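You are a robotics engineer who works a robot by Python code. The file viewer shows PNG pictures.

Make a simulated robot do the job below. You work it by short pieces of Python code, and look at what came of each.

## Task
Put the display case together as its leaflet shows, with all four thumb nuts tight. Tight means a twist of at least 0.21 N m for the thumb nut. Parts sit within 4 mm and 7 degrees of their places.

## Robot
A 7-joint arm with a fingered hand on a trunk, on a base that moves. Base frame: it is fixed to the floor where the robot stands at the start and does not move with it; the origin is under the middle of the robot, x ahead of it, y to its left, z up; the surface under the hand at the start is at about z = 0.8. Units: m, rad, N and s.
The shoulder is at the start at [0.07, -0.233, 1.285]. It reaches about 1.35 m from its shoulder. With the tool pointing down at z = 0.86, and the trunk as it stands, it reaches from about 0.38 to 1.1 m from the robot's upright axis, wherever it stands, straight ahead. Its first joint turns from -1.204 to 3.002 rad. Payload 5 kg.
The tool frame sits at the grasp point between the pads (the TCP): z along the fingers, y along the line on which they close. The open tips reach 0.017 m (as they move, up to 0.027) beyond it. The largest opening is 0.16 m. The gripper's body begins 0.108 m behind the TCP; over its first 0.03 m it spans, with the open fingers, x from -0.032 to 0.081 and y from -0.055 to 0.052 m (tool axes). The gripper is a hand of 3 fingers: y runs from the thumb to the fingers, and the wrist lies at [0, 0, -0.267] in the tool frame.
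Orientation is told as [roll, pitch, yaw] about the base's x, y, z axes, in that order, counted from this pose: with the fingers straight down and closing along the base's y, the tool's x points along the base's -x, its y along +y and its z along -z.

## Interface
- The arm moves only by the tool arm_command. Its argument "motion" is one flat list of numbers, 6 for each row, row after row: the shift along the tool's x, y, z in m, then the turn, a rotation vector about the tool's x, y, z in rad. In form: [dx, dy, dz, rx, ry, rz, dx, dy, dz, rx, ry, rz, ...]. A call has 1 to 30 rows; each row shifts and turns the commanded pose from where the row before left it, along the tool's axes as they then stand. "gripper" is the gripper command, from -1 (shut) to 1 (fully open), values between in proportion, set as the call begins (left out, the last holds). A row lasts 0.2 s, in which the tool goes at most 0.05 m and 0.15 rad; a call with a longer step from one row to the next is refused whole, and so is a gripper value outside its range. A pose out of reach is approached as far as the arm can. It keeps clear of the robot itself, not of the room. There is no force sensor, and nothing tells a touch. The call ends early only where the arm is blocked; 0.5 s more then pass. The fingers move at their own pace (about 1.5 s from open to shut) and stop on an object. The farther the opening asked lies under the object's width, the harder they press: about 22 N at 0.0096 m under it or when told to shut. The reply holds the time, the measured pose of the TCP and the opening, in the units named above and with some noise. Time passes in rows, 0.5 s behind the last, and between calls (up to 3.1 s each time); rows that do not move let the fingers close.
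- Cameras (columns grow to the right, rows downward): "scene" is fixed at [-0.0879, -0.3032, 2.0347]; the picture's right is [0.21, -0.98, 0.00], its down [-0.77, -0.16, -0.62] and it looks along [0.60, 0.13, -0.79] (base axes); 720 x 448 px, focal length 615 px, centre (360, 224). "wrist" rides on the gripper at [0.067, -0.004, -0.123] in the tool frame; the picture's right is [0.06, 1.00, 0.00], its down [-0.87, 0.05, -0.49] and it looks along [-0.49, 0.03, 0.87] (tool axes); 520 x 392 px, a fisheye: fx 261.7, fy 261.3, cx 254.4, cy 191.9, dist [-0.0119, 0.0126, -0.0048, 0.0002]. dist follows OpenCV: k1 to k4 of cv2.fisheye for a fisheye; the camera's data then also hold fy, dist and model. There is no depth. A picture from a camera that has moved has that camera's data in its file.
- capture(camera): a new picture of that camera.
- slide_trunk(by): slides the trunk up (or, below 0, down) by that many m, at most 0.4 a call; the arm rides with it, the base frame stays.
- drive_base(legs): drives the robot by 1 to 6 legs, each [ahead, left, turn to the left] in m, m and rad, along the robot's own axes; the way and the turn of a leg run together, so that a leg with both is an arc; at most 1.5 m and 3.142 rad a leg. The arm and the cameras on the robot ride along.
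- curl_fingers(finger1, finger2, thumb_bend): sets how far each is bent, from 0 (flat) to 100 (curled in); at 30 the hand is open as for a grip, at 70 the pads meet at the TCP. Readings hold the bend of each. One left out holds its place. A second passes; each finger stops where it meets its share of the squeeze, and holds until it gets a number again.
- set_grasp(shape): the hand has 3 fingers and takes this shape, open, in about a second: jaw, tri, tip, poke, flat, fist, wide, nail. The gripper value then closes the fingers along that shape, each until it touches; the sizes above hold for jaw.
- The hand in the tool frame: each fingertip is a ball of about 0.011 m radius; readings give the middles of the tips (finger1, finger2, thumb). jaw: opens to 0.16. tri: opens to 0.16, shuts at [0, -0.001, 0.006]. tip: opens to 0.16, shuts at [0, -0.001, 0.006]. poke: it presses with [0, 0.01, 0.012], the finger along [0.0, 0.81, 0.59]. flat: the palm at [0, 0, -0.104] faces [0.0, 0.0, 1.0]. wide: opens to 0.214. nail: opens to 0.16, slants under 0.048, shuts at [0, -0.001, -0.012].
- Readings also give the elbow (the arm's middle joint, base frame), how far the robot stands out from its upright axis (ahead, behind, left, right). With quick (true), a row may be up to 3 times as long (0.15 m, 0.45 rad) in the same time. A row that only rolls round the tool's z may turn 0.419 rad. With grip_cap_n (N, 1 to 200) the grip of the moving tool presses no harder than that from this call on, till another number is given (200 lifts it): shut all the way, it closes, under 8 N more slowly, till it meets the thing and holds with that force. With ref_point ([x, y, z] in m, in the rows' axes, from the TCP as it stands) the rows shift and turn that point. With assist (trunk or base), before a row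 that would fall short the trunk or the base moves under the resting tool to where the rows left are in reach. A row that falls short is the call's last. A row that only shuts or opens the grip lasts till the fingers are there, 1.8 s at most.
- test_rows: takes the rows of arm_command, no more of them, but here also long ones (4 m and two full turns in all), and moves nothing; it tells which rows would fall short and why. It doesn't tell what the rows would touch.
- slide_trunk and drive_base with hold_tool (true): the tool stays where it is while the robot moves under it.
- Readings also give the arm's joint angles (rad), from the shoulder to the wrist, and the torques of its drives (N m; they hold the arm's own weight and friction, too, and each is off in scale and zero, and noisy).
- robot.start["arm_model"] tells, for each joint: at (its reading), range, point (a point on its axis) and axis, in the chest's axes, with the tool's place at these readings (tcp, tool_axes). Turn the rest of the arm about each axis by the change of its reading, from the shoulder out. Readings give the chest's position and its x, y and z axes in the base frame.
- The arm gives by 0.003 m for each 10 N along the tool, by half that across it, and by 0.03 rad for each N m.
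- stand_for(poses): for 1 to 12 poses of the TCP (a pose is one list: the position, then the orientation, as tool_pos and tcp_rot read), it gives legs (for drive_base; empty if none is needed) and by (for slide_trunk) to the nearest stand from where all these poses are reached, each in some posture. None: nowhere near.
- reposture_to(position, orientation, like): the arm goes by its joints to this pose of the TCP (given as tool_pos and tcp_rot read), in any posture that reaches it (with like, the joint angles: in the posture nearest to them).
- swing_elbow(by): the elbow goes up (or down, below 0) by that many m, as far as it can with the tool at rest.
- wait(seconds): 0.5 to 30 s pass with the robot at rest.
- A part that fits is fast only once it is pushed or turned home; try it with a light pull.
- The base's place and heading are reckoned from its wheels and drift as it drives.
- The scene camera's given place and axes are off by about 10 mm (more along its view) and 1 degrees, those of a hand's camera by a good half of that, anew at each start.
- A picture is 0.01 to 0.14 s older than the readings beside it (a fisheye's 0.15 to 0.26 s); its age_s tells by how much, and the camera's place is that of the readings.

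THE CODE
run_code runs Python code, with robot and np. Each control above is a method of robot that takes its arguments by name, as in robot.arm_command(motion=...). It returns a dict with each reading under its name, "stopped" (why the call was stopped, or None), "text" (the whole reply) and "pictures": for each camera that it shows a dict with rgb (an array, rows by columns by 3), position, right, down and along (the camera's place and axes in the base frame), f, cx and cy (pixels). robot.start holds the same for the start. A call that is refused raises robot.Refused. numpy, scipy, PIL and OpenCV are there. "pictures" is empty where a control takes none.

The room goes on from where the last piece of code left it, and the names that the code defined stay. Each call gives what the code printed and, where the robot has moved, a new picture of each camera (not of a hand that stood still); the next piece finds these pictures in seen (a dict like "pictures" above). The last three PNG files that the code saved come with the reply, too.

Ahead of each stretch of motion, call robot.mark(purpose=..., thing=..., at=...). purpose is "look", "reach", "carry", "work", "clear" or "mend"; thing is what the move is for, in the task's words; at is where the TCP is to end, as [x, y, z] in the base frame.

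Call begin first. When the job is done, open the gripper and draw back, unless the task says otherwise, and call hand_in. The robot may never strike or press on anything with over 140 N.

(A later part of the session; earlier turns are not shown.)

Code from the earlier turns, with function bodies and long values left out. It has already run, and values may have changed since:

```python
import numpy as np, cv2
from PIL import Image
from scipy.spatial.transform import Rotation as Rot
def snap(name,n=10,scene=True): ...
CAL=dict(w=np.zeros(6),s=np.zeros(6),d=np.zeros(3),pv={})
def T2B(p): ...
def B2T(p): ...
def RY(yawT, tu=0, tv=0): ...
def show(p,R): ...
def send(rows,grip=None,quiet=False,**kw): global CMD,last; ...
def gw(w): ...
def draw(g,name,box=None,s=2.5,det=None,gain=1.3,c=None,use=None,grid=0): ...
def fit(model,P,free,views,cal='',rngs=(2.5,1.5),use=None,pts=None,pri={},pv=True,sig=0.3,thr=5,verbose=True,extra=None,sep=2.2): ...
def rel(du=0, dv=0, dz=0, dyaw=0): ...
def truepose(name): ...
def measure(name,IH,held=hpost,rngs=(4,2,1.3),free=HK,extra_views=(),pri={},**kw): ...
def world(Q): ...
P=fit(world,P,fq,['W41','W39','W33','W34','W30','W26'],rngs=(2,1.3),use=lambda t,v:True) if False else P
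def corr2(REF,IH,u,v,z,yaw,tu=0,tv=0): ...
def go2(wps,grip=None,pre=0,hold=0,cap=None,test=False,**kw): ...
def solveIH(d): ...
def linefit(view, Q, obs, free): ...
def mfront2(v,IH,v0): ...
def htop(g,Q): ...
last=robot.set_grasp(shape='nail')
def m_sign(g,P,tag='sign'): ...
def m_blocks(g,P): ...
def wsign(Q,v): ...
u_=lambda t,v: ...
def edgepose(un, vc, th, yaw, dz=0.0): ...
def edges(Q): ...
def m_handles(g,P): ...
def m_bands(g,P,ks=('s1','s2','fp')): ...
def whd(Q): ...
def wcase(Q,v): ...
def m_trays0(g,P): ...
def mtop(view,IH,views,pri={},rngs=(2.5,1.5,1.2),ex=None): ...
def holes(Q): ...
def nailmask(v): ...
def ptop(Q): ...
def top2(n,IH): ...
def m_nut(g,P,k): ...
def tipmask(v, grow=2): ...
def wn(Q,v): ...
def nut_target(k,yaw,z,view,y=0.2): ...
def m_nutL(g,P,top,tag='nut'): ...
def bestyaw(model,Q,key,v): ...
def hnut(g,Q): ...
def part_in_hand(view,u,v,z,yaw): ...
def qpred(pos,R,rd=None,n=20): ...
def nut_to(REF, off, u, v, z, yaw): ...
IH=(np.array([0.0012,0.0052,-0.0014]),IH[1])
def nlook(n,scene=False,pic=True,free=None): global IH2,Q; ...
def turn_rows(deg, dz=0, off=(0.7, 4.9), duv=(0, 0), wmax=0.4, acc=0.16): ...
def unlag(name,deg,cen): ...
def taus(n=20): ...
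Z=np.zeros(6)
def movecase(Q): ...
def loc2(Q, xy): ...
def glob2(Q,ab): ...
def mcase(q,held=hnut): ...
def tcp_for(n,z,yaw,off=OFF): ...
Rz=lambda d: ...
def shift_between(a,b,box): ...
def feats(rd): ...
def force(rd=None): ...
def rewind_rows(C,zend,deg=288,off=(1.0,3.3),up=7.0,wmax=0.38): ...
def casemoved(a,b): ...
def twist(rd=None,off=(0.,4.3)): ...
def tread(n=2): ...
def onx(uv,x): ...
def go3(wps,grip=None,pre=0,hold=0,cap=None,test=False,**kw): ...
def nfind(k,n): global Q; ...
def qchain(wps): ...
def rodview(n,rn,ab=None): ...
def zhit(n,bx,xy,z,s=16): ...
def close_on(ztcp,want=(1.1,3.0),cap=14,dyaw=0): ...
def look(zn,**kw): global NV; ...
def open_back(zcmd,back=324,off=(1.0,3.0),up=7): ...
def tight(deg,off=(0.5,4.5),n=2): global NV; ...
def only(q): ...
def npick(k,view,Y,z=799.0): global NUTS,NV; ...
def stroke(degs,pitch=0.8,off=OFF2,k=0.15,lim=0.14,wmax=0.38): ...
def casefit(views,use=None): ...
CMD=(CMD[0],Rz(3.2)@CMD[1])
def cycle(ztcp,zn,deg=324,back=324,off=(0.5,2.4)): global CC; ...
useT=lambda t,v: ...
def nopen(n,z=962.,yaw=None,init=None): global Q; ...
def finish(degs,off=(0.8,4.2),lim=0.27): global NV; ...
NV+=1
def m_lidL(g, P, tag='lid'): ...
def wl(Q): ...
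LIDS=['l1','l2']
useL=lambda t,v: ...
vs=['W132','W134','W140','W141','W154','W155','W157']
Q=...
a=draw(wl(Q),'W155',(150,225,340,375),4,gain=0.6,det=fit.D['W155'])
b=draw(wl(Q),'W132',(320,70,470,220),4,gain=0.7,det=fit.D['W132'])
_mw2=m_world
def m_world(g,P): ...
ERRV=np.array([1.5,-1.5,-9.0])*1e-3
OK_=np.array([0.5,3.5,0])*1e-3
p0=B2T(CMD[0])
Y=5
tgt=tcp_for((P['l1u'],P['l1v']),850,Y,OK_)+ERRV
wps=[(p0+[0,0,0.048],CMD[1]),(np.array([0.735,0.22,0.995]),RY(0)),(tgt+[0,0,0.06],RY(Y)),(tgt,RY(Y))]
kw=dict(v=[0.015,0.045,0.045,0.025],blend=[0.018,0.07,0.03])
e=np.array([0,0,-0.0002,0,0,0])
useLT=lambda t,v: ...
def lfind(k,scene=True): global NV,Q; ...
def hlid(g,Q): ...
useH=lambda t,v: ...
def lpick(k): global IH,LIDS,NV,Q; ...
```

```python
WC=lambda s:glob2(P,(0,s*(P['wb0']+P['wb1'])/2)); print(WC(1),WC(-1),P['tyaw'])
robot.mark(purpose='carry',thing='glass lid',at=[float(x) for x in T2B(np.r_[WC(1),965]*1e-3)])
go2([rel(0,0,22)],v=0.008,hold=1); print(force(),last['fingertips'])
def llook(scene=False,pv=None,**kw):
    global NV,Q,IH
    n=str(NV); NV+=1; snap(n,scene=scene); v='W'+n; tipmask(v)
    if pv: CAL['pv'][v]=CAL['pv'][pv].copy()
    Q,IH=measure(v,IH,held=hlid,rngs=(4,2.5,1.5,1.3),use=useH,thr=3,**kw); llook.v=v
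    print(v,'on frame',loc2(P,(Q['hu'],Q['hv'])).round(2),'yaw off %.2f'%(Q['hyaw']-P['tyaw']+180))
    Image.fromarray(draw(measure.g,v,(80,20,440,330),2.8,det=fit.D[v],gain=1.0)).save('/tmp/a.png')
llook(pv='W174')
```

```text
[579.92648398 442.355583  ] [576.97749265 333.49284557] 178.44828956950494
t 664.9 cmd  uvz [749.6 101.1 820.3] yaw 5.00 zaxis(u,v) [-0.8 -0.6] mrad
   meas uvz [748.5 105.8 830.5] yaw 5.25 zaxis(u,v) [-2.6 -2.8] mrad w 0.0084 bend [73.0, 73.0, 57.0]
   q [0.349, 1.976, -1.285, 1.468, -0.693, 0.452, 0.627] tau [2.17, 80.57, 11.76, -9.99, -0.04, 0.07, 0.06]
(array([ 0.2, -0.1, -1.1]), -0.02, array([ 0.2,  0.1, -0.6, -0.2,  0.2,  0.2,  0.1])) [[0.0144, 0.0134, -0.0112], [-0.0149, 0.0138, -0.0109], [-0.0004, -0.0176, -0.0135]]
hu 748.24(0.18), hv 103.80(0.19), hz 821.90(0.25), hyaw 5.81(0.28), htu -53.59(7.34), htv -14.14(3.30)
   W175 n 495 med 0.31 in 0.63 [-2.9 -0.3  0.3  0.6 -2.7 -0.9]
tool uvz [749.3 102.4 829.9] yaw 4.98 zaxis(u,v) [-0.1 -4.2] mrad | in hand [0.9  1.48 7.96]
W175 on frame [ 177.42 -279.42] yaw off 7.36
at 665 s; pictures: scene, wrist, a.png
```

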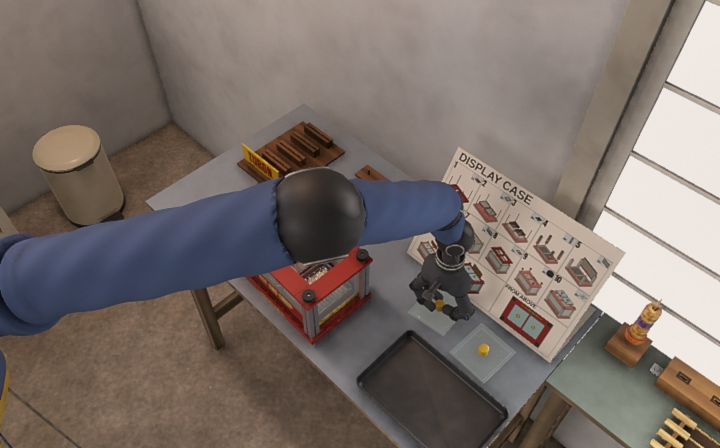

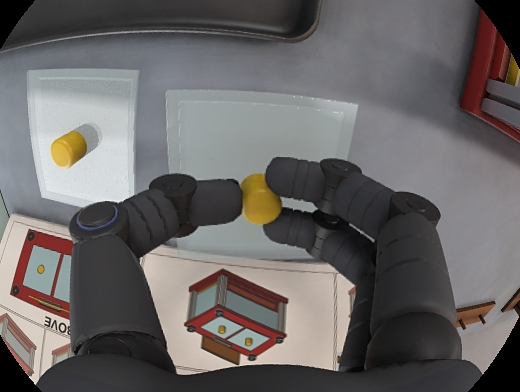

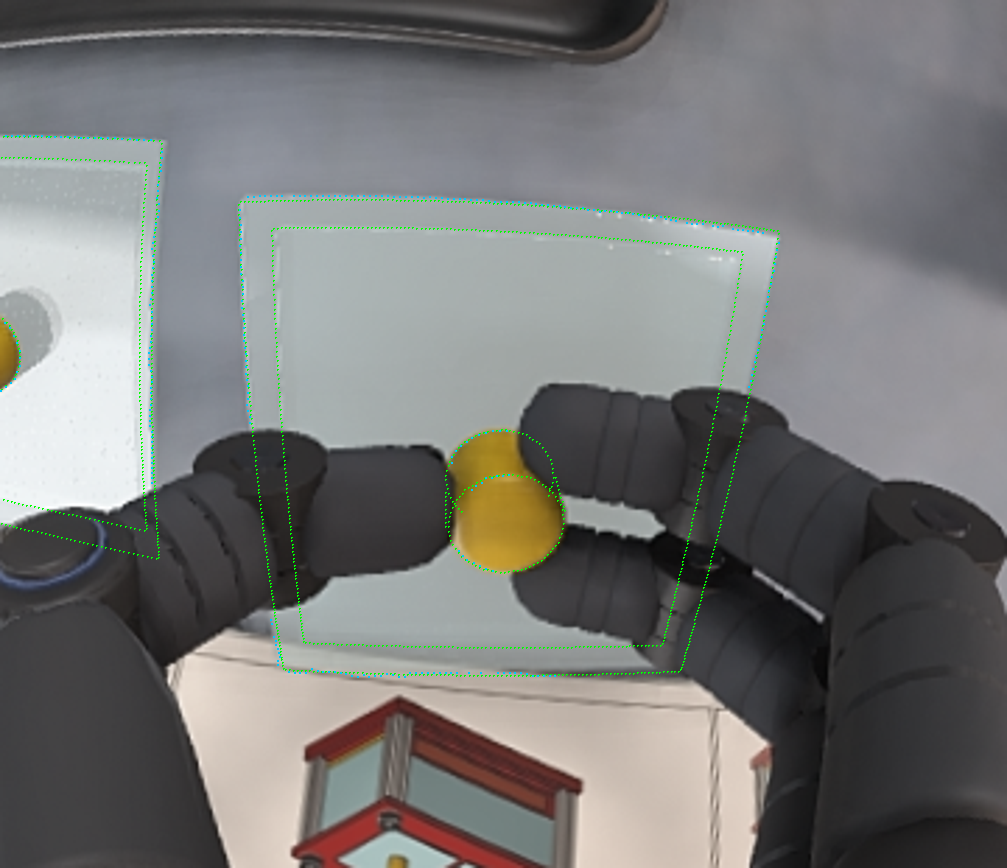

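```python
REF=(CMD,truepose('W175')); w=WC(1); YL=P['tyaw']-180
q,R=corr2(REF,IH,w[0],w[1],978,YL); print(show(T2B(q),R)); p0=B2T(CMD[0])
wps=[(np.array([0.745,0.11,0.97]),CMD[1]),(np.array([0.68,0.24,1.015]),R),(q+[0,0,0.025],R),(q,R)]
kw=dict(v=[0.035,0.04,0.04,0.01],blend=[0.05,0.05,0.02],acc=0.012)
go3(wps,test=True,**kw); go3(wps,hold=2,cap=14,**kw); print(force(),last['fingertips'])
llook(scene=True)
```

```text
uvz [581.1 439.1 976.3] yaw -2.35 zaxis(u,v) [-8.1 54.5] mrad
18 {} every row is in reach
fingertips at the last pose, as now bent (base frame): [[0.721, 0.067, 0.998], [0.746, 0.051, 0.998], [0.716, 0.033, 1.0]]
t 669.0 cmd  uvz [581.1 439.1 976.3] yaw -2.35 zaxis(u,v) [-8.1 54.5] mrad
   meas uvz [578.9 440.8 987.5] yaw -1.79 zaxis(u,v) [-8.2 54.8] mrad w 0.0076 bend [73.0, 73.0, 58.0]
   q [0.354, 2.115, -0.724, 2.135, -0.986, 0.284, 1.326] tau [6.1, 59.65, 15.66, -6.67, 0.17, -0.05, 0.05]
(array([-0.3,  0.4, -0.1]), -0.03, array([ 0.1,  0.5, -0.4,  0.3,  0.1, -0.1,  0.2])) [[0.0147, 0.0136, -0.0121], [-0.0149, 0.0138, -0.0109], [-0.0002, -0.0177, -0.0132]]
hu 577.55(0.11), hv 442.36(0.09), hz 977.47(0.16), hyaw -2.41(0.15), htu -27.51(4.13), htv 21.47(2.13)
   W176 n 1368 med 0.28 in 0.70 [-0.2  0.   0.8 -1.9 -0.9 -2.5]
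tool uvz [578.9 441.1 985.9] yaw -1.84 zaxis(u,v) [-6.7 52.8] mrad | in hand [1.37 0.75 8.5 ]
W176 on frame [-2.38 54.39] yaw off -0.86
at 669 s; pictures: scene, wrist, a.png
```

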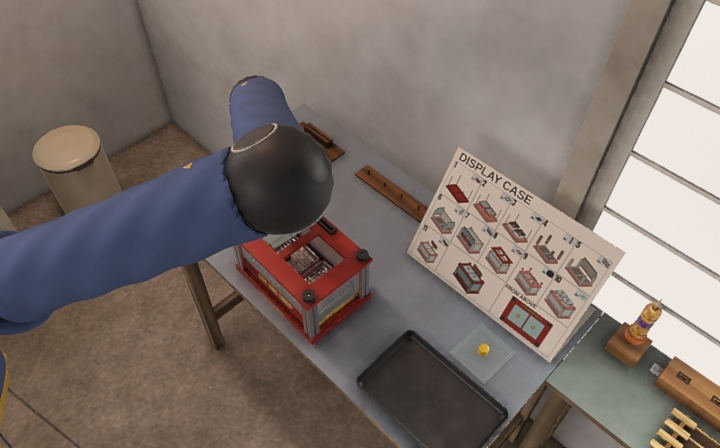

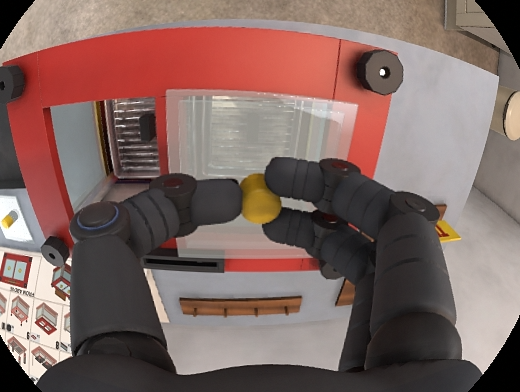

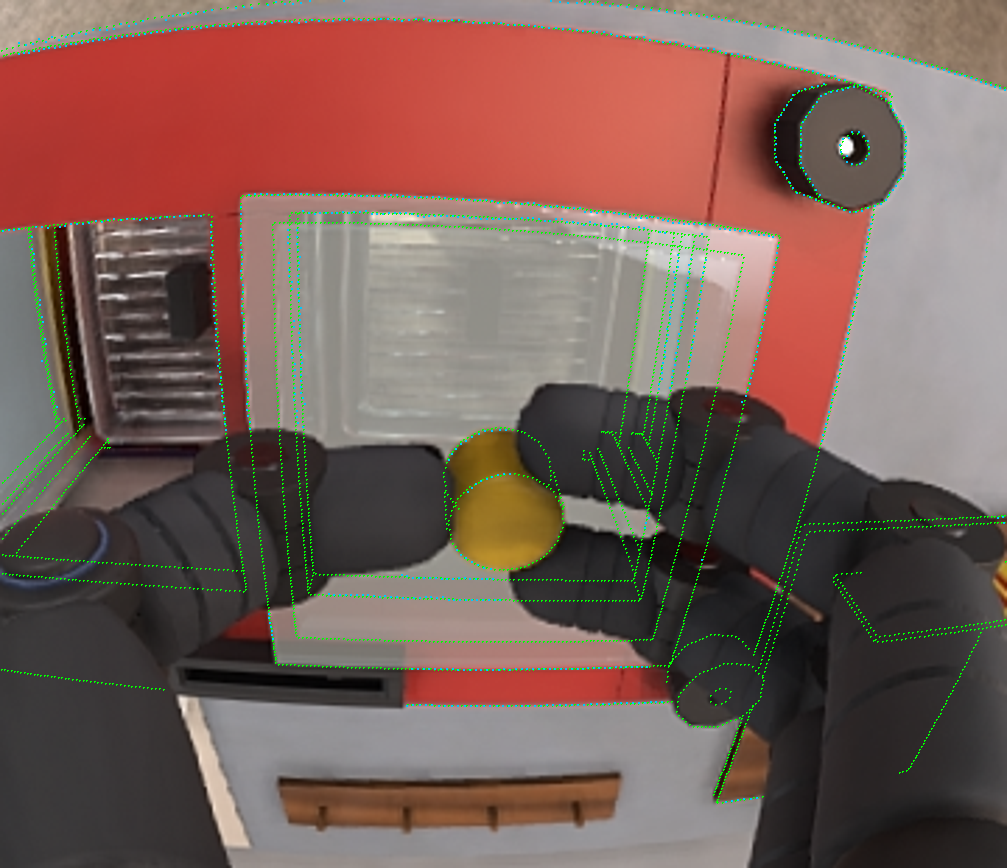

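```python
def lgo(s,z,k=0.7,**kw):
    w=WC(s); REF=(CMD,truepose(llook.v)); q,R=corr2(REF,IH,w[0],w[1],z,P['tyaw']-180,Q['htu']*(1-k),Q['htv']*(1-k)); print(show(T2B(q),R))
    dz=B2T(CMD[0])[2]-q[2]; go2([(q+[0,0,dz*0.5],R),(q,R)],v=[0.006,0.004],blend=0.002,hold=2,**kw); print(force())
lgo(1,964); llook(pv='W176')
```

```text
uvz [583.4 439.  962.8] yaw -1.49 zaxis(u,v) [ 5.7 73.9] mrad
t 670.1 cmd  uvz [583.4 439.  962.8] yaw -1.49 zaxis(u,v) [ 5.7 73.9] mrad
   meas uvz [580.5 440.7 973.5] yaw -1.28 zaxis(u,v) [ 5.8 76.3] mrad w 0.0076 bend [73.0, 73.0, 58.0]
   q [0.37, 2.105, -0.764, 2.138, -0.951, 0.251, 1.312] tau [6.97, 61.28, 15.07, -5.57, 0.54, -0.03, 0.15]
(array([-0.3, -0.3, -0.5]), 0.07, array([-0.5, -0.6,  0.6, -0.6, -0.1,  0.2, -0.7]))
hu 580.17(0.11), hv 442.35(0.09), hz 963.29(0.15), hyaw -1.92(0.14), htu -11.31(3.85), htv 6.35(2.15)
   W177 n 1379 med 0.27 in 0.71 [ 0.5 -0.4  1.3 -1.6  0.9 -3. ]
tool uvz [581.5 441.  971.6] yaw -1.31 zaxis(u,v) [ 8.1 72.4] mrad | in hand [1.42 0.72 8.41]
W177 on frame [ 0.24 54.45] yaw off -0.36
at 670 s; pictures: scene, wrist, a.png
```

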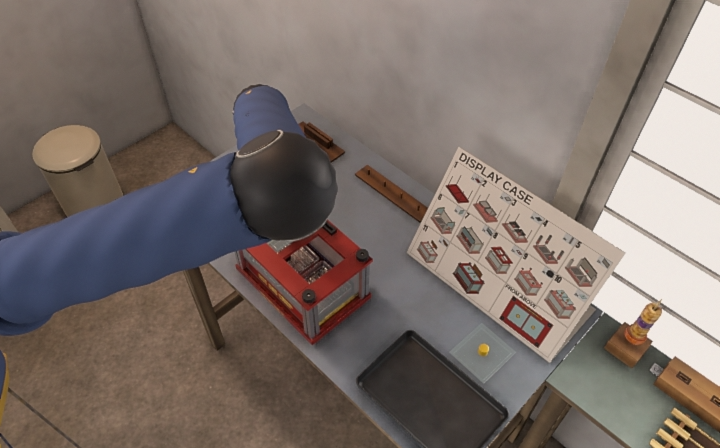

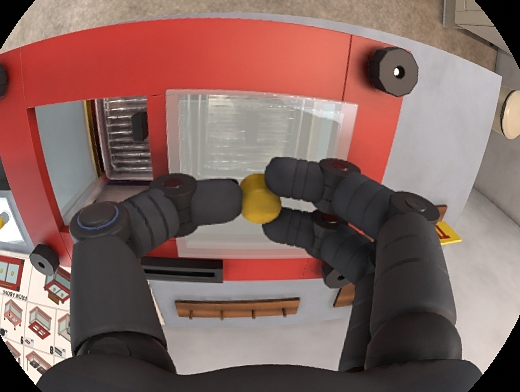

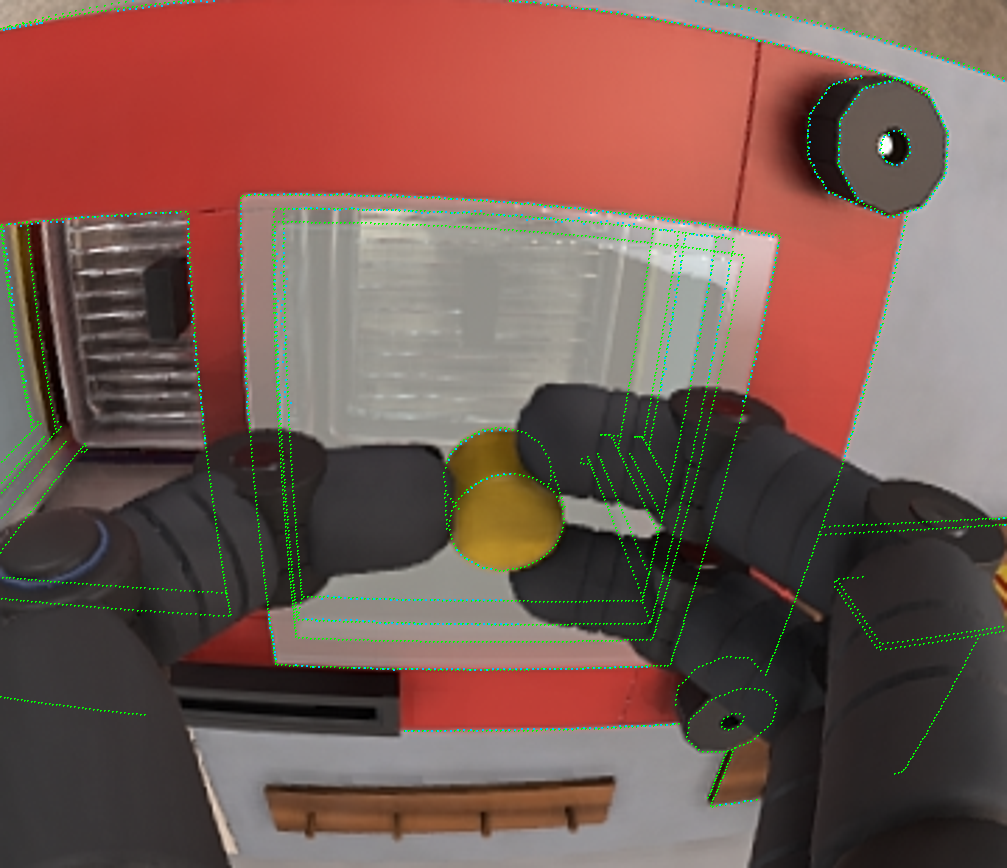

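```python
go2([rel(-0.2,0,-8.2,0.35)],v=0.003,hold=2); print(force()); llook(pv='W177')
```

```text
t 671.2 cmd  uvz [583.2 439.  954.6] yaw -1.14 zaxis(u,v) [ 5.3 73.9] mrad
   meas uvz [581.  441.7 965.3] yaw -0.71 zaxis(u,v) [ 4.  70.4] mrad w 0.0075 bend [74.0, 73.0, 58.0]
   q [0.363, 2.094, -0.768, 2.136, -0.949, 0.243, 1.304] tau [6.23, 59.3, 14.86, -6.1, 0.15, 0.19, 0.06]
(array([0.5, 0.5, 0.1]), -0.02, array([-0.2,  0.8,  0.1,  1.1,  0.1, -0.4,  0.2]))
hu 579.42(0.11), hv 442.72(0.09), hz 955.33(0.16), hyaw -1.50(0.15), htu -2.21(3.82), htv 0.46(2.52)
   W178 n 1272 med 0.34 in 0.68 [ 0.3  0.5  1.5 -1.8  1.1 -1.8]
tool uvz [580.7 441.6 963.9] yaw -0.86 zaxis(u,v) [ 5.6 71.1] mrad | in hand [1.3  0.47 8.67]
W178 on frame [-0.52 54.8 ] yaw off 0.05
at 671 s; pictures: scene, wrist, a.png
```

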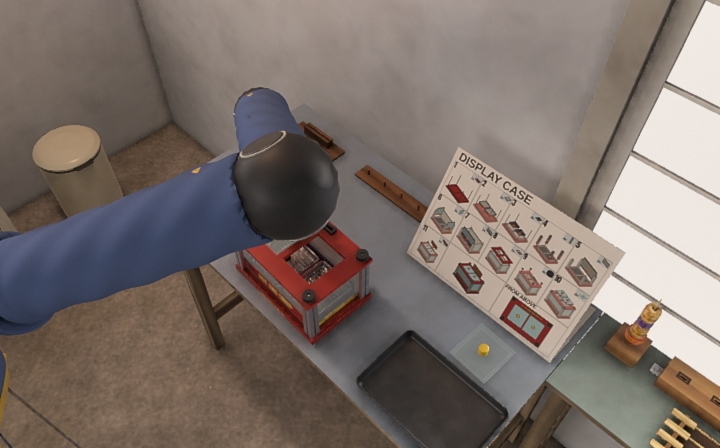

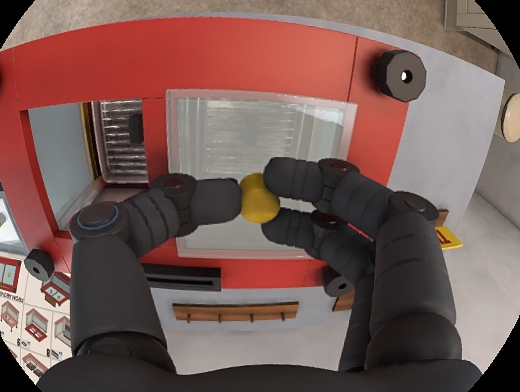

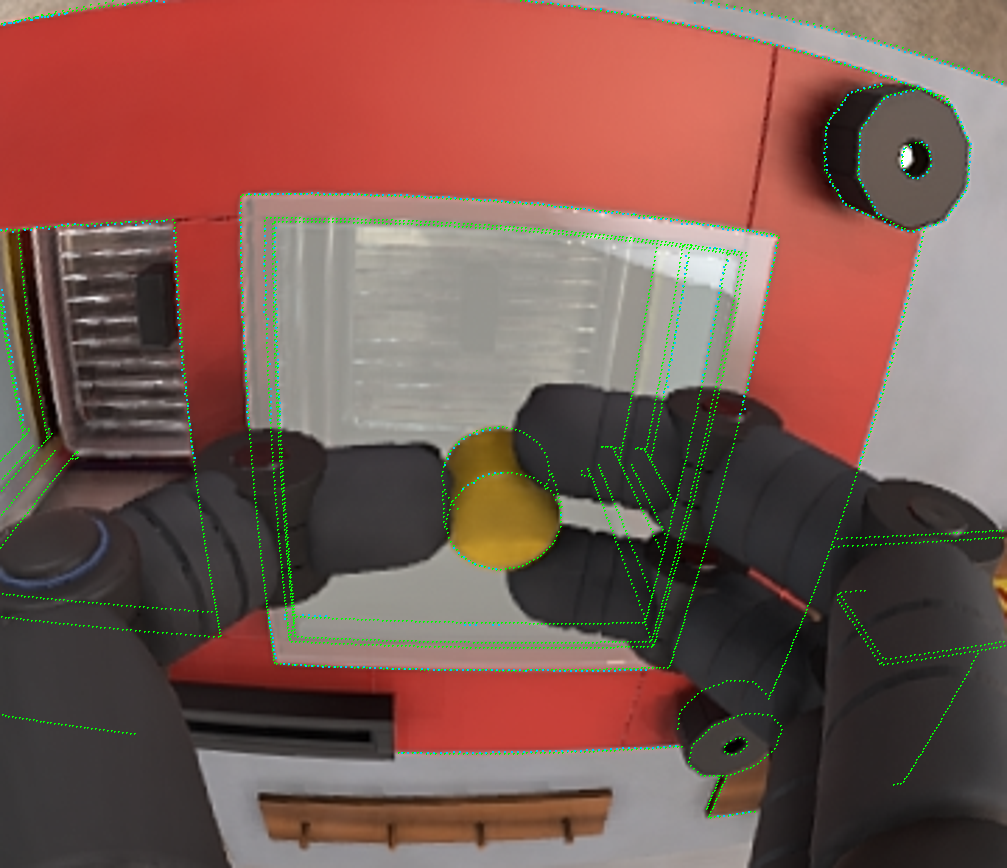

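```python
def lrelease():
    robot.mark(purpose='clear',thing='glass lid',at=[float(x) for x in T2B(rel(0,0,45)[0])])
    send([np.array([0,0,-0.0003,0,0,0]),np.array([0,0,-0.0007,0,0,0])],gw(0.037),quiet=True); print(last['t'],last['gripper_width'],force())
P.update(l1u=Q['hu'],l1v=Q['hv'],l1yaw=Q['hyaw'],l1z=955.4); LIDS=['l1','l2']
lrelease()
p0=B2T(CMD[0]); Y=-2; ERRV=np.array([0.3,-0.8,-9.0])*1e-3; tgt=tcp_for((P['l2u'],P['l2v']),850,Y,OK_)+ERRV
wps=[(p0+[0,0,0.042],CMD[1]),(np.array([0.70,0.14,0.995]),RY(Y)),(tgt+[0,0,0.06],RY(Y)),(tgt,RY(Y))]
kw=dict(v=[0.015,0.045,0.045,0.025],blend=[0.015,0.07,0.03])
robot.mark(purpose='reach',thing='glass lid',at=[float(x) for x in T2B(tgt)])
go3(wps,hold=2,**kw); lfind('l2')
```

```text
673.0 0.0349 (array([-0.3,  0.2,  1.1]), 0.12, array([-0.3,  0. , -0. , -0.4,  0. ,  0.1, -1.2]))
t 677.8 cmd  uvz [744.  -33.2 841. ] yaw -2.00 zaxis(u,v) [-0.9 -0.5] mrad
   meas uvz [743.7 -30.7 852.2] yaw -1.45 zaxis(u,v) [3.1 0.4] mrad w 0.0349 bend [66.0, 65.0, 50.0]
   q [0.466, 1.995, -1.51, 1.297, -0.641, 0.595, 0.586] tau [-3.22, 78.07, 9.02, -12.81, 0.02, 0.14, 0.08]
l2u 744.32(0.74), l2v -26.30(0.75), l2yaw -1.90(0.19)
   W179 n 242 med 0.27 in 0.69 [-0.  -0.6  1.   0.2  0.   0. ]
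W179 uvz [743.8 -30.  850.7] yaw -1.71 zaxis(u,v) [ 2.1 -0.8] mrad plate top in hand [-0.32  3.71 42.26]
at 678 s; pictures: scene, wrist, a.png
```

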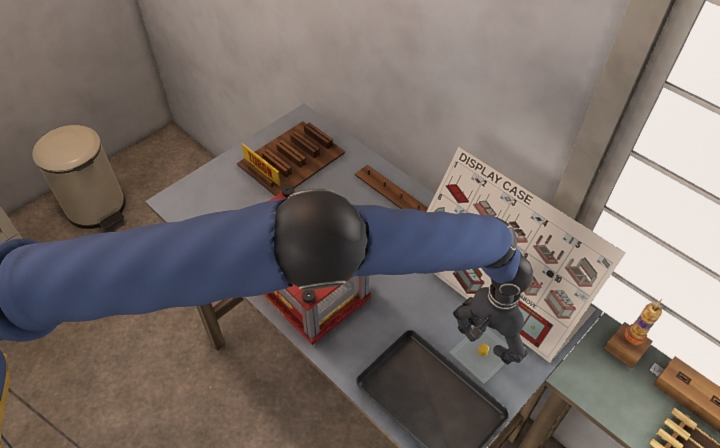

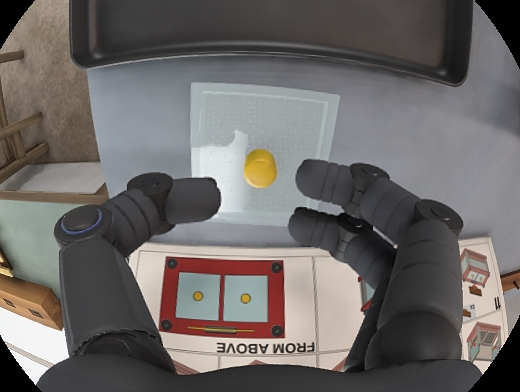

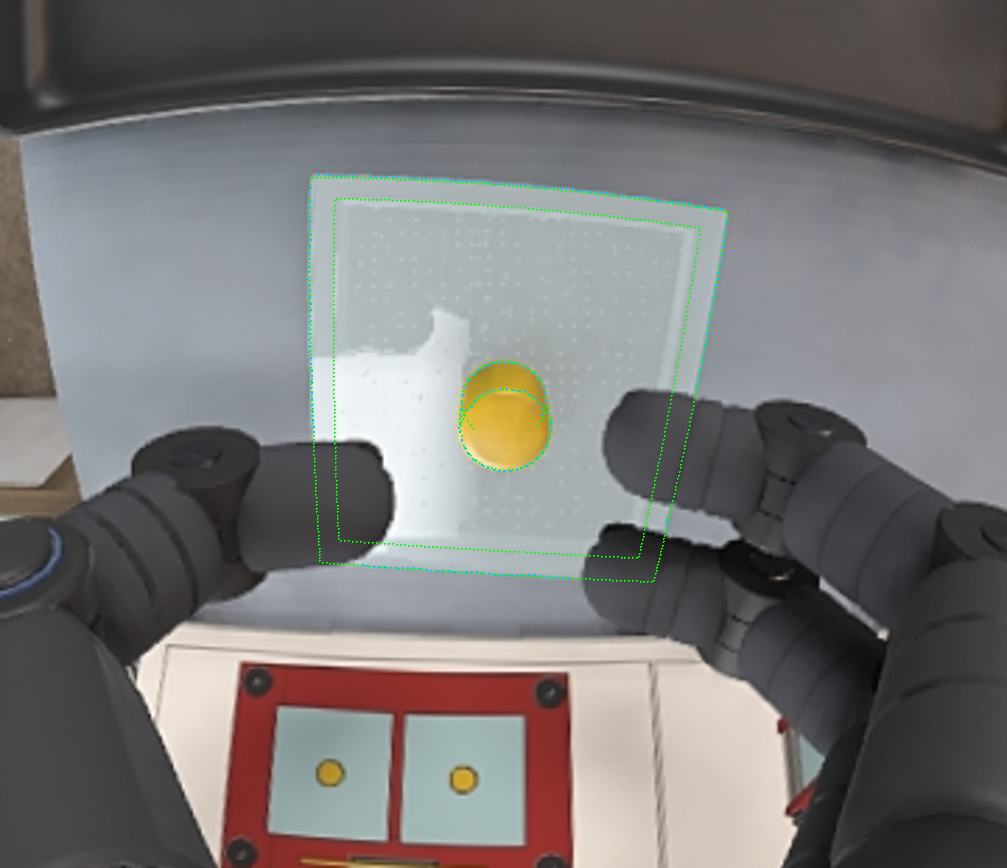

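```python
IH1=IH
ok=lpick('l2')
if ok and 0.007<last['gripper_width']<0.014 and abs(IH[0][2]-0.009)<0.0015:
    v='W%d'%(NV-1); w=WC(-1)
    # expect the same settling in the pinch as with the first lid
    dyaw=np.degrees(Rot.from_matrix(IH[1]@np.diag([-1,1,-1]).T).as_rotvec()[2]); print('yaw in hand',dyaw)
    IHe=(IH[0]+[0,-0.0013,-0.0005],Rot.from_rotvec([-0.075,0,0]).as_matrix()@IH[1]); print((IH1[1]).round(3),IHe[1].round(3))
```

```text
t 679.5 cmd  uvz [744.8 -33.  800.3] yaw -2.00 zaxis(u,v) [-0.9 -0.5] mrad
   meas uvz [744.7 -29.5 811.2] yaw -1.45 zaxis(u,v) [3.1 0.4] mrad w 0.0349 bend [66.0, 65.0, 50.0]
   q [0.485, 1.943, -1.557, 1.267, -0.602, 0.576, 0.602] tau [-1.96, 79.33, 8.41, -11.47, 0.06, -0.04, 0.09]
(array([-0.1,  0.1,  0.8]), 0.01, array([-0.1, -0.4, -0.1, -0.5, -0. ,  0.2, -0.2]))
l2u 743.04(0.72), l2v -28.02(0.73), l2yaw -1.74(0.14)
   W180 n 320 med 0.32 in 0.66 [-0.  -0.5  0.8  0.2  0.1  0. ]
W180 uvz [745.  -31.2 809.5] yaw -1.50 zaxis(u,v) [1.6 1.2] mrad plate top in hand [2.03 3.1  1.05]
681.0 (array([ 0.2, -0. , -0.4]), 0.05, array([ 0.3,  0.4, -0.2,  0.4,  0.1, -0.1, -0.6])) [[0.015, 0.0148, -0.0111], [-0.0151, 0.0152, -0.0112], [0.0001, -0.0194, -0.013]] 0.01
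hu 743.33(0.73), hv -28.25(0.74), hz 799.88(0.28), hyaw -1.68(0.16), htu 0.65(2.48), htv 0.59(2.02)
   W181 n 254 med 0.29 in 0.65 [-0.  -0.5  0.8  0.2 -0.2 -0.1]
tool uvz [744.5 -31.1 809.6] yaw -1.51 zaxis(u,v) [3.7 0.9] mrad | in hand [1.32 2.79 9.71]
yaw in hand 0.29585380585677234
[[-1.    -0.013 -0.005]
 [-0.014  0.997  0.073]
 [ 0.004  0.073 -0.997]] [[-1.    -0.005 -0.004]
 [-0.005  0.997 -0.075]
 [ 0.005 -0.075 -0.997]]
at 681 s; pictures: scene, wrist, a.png
```

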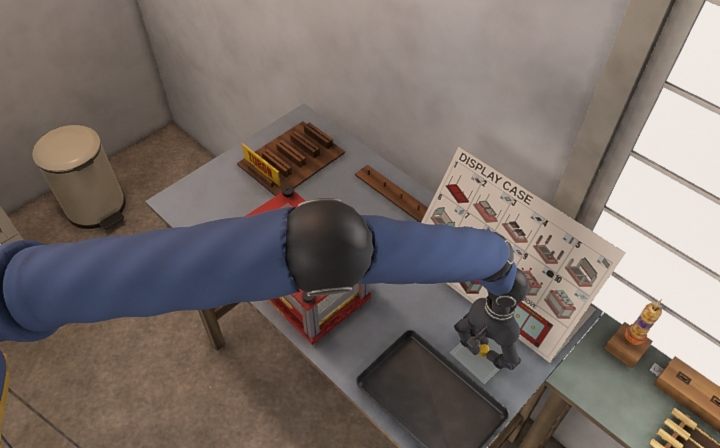

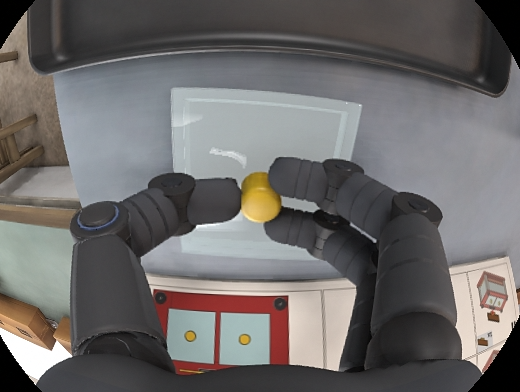

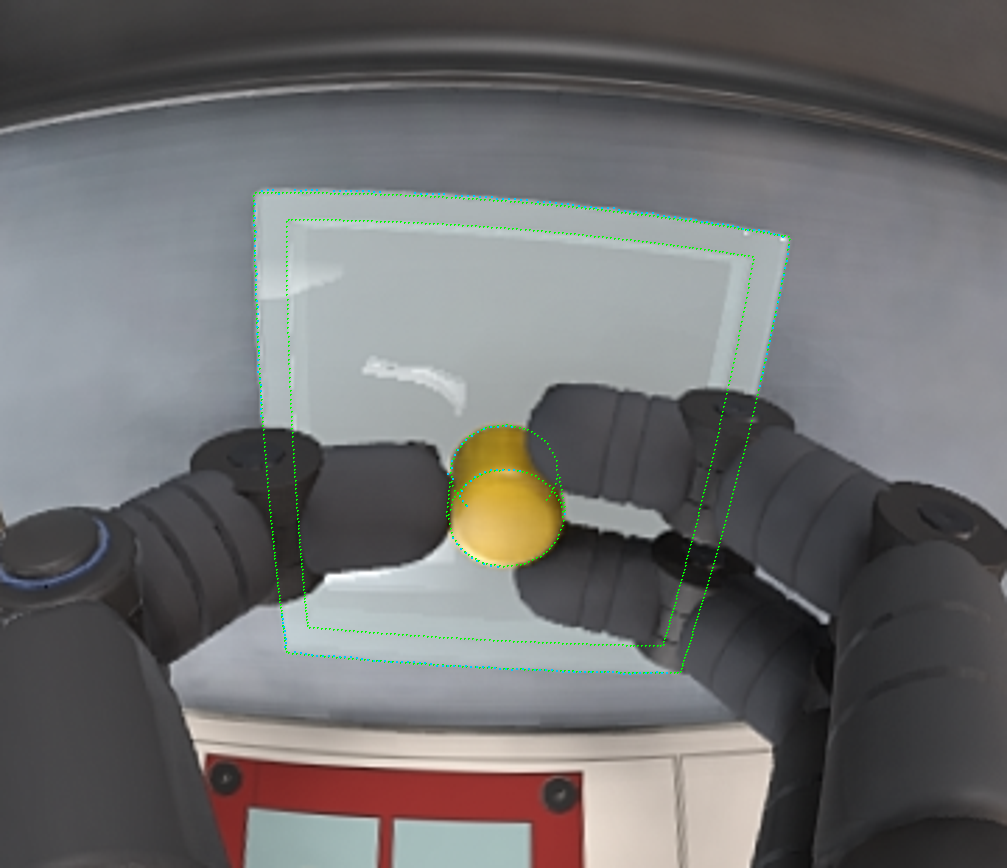

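```python
IHe=(IH[0]+[0,-0.0013,-0.0005],Rot.from_rotvec([0.075,0,0]).as_matrix()@IH[1]); REF=(CMD,truepose('W181'))
q,R=corr2(REF,IHe,w[0],w[1],978,P['tyaw']-180); q=q+[0.0015,0,0]; print(show(T2B(q),R))
robot.mark(purpose='carry',thing='glass lid',at=[float(x) for x in T2B(np.r_[w,965]*1e-3)])
go2([rel(0,0,22)],v=0.008,hold=1); print(force(),last['fingertips']); llook(pv='W181')
if Q['hz']>819 and abs(Q['htu'])<110:
    wps=[(np.array([0.74,-0.01,0.97]),CMD[1]),(np.array([0.66,0.15,1.015]),R),(q+[0,0,0.025],R),(q,R)]
    kw=dict(v=[0.035,0.04,0.04,0.01],blend=[0.05,0.05,0.02],acc=0.012)
    go3(wps,hold=2,cap=14,**kw); print(force(),last['fingertips']); IH=IHe
    llook(scene=True)
```

```text
uvz [578.4 329.  977. ] yaw -1.86 zaxis(u,v) [ 1.3 73.8] mrad
t 682.1 cmd  uvz [743.2 -33.4 821.5] yaw -2.00 zaxis(u,v) [-0.9 -0.5] mrad
   meas uvz [745.3 -30.6 831.2] yaw -1.45 zaxis(u,v) [3.1 0.4] mrad w 0.0086 bend [73.0, 73.0, 57.0]
   q [0.473, 1.969, -1.534, 1.279, -0.62, 0.588, 0.593] tau [-3.28, 79.99, 9.77, -12.48, -0.17, 0.11, 0.04]
(array([ 0.7,  0. , -1.7]), -0.04, array([ 0.8,  0.5, -1.1,  0.2,  0.3,  0.1,  0.3])) [[0.0139, 0.0136, -0.0118], [-0.0147, 0.0145, -0.011], [-0.0007, -0.018, -0.0134]]
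hu 742.79(0.74), hv -29.71(0.74), hz 823.21(0.73), hyaw -1.34(0.23), htu -51.18(5.86), htv -2.84(2.82)
   W182 n 232 med 0.35 in 0.64 [ 0.  -0.   0.   0.   0.4  0.2]
tool uvz [744.3 -31.4 831.8] yaw -1.64 zaxis(u,v) [ 3.  -0.8] mrad | in hand [1.62 1.65 8.58]
W182 on frame [ 175.58 -413.03] yaw off 0.21
t 686.5 cmd  uvz [578.4 329.  977. ] yaw -1.86 zaxis(u,v) [ 1.3 73.8] mrad
   meas uvz [575.8 331.1 987.4] yaw -1.51 zaxis(u,v) [ 4.  70.4] mrad w 0.0085 bend [73.0, 73.0, 58.0]
   q [0.496, 2.243, -1.018, 2.115, -0.862, 0.323, 1.14] tau [0.64, 58.66, 14.85, -7.36, 0.37, -0.04, -0.04]
(array([-0.4,  0.2, -2. ]), -0.12, array([-0.2, -0.3,  0.2, -0.2, -0. ,  0.1,  1.2])) [[0.0143, 0.0125, -0.0123], [-0.0147, 0.0145, -0.011], [-0.0007, -0.018, -0.0134]]
hu 574.73(0.13), hv 332.89(0.12), hz 976.33(0.22), hyaw -2.68(0.15), htu -12.24(5.19), htv 1.93(2.49)
   W183 n 1399 med 0.27 in 0.75 [ 0.5 -0.4  2.2 -0.1  1.1 -1.3]
tool uvz [576.3 331.4 985.1] yaw -1.64 zaxis(u,v) [ 0.9 70.6] mrad | in hand [1.63 0.85 8.88]
W183 on frame [ -2.23 -55.12] yaw off -1.13
at 686 s; pictures: scene, wrist, a.png
```

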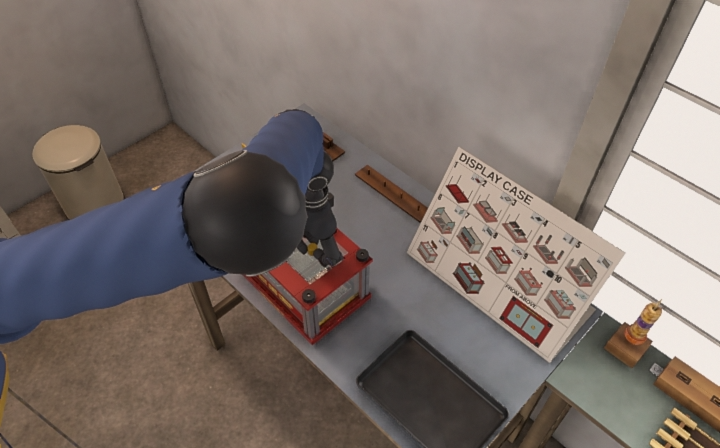

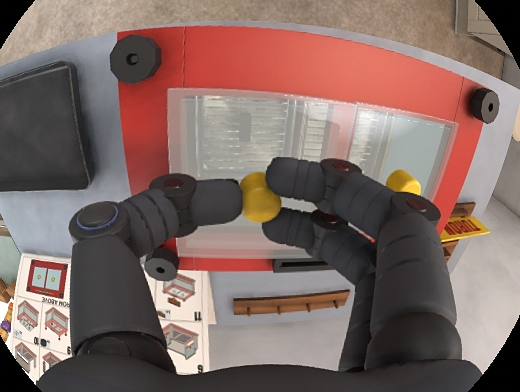

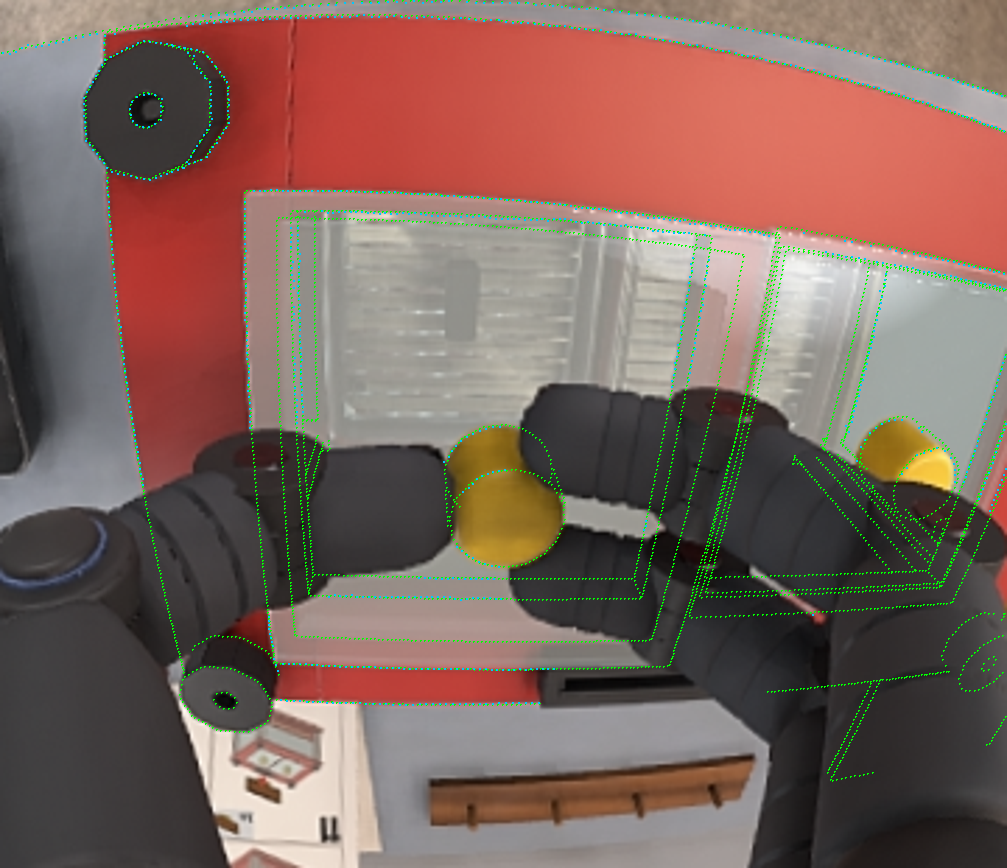

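```python
lgo(-1,964,k=0.4); llook(pv='W183')
w=WC(-1); d=w-[Q['hu'],Q['hv']]; dy=P['tyaw']-180-Q['hyaw']
if np.abs(d).max()<1.3 and abs(dy)<0.8:
    go2([rel(d[0]*0.8,d[1]*0.8,-1.0,dy),rel(d[0]*0.8,d[1]*0.8,955.1-Q['hz'],dy)],v=0.003,blend=0,hold=2); print(force()); llook(pv=llook.v)
```

```text
uvz [580.7 329.6 964.6] yaw -0.73 zaxis(u,v) [ 0.4 78.7] mrad
t 687.5 cmd  uvz [580.7 329.6 964.6] yaw -0.73 zaxis(u,v) [ 0.4 78.7] mrad
   meas uvz [579.5 331.1 975.1] yaw -0.48 zaxis(u,v) [ 5.8 79.4] mrad w 0.0085 bend [73.0, 73.0, 58.0]
   q [0.496, 2.229, -1.035, 2.108, -0.846, 0.305, 1.119] tau [1.03, 58.89, 14.83, -6.76, 0.47, -0.07, 0.05]
(array([-0.5,  0. , -1.4]), -0.03, array([-0.4, -0.3,  0.1, -0.6, -0. ,  0.2,  0.3]))
hu 578.08(0.12), hv 333.16(0.09), hz 964.95(0.16), hyaw -1.65(0.15), htu -8.17(4.45), htv -5.64(2.42)
   W184 n 1404 med 0.31 in 0.73 [ 0.8 -0.1  0.5 -0.1  0.6 -1.3]
tool uvz [579.4 331.8 974.1] yaw -0.61 zaxis(u,v) [ 5.6 76.6] mrad | in hand [1.37 0.69 9.22]
W184 on frame [  1.11 -54.75] yaw off -0.10
t 688.9 cmd  uvz [579.8 329.9 954.8] yaw -0.63 zaxis(u,v) [ 0.3 78.7] mrad
   meas uvz [577.6 332.9 965.9] yaw -0.59 zaxis(u,v) [ 5.9 75.4] mrad w 0.0068 bend [73.0, 73.0, 58.0]
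   q [0.494, 2.217, -1.045, 2.11, -0.84, 0.29, 1.121] tau [-0.02, 57.86, 13.49, -6.37, 0.39, -0.05, -0.03]
(array([-0.4,  0. ,  1.5]), -0.11, array([-0. , -0.4,  0.3, -0.1, -0.1,  0. ,  1.1]))
hu 576.68(0.12), hv 334.36(0.09), hz 955.05(0.17), hyaw -1.61(0.14), htu -1.31(4.45), htv -0.47(2.57)
   W185 n 1270 med 0.35 in 0.68 [ 0.9 -1.3  0.7  1.1  0.8 -1.9]
tool uvz [578.1 332.9 964.6] yaw -0.59 zaxis(u,v) [ 6.2 75.6] mrad | in hand [1.44 0.68 9.63]
W185 on frame [ -0.32 -53.59] yaw off -0.06
at 689 s; pictures: scene, wrist, a.png
```

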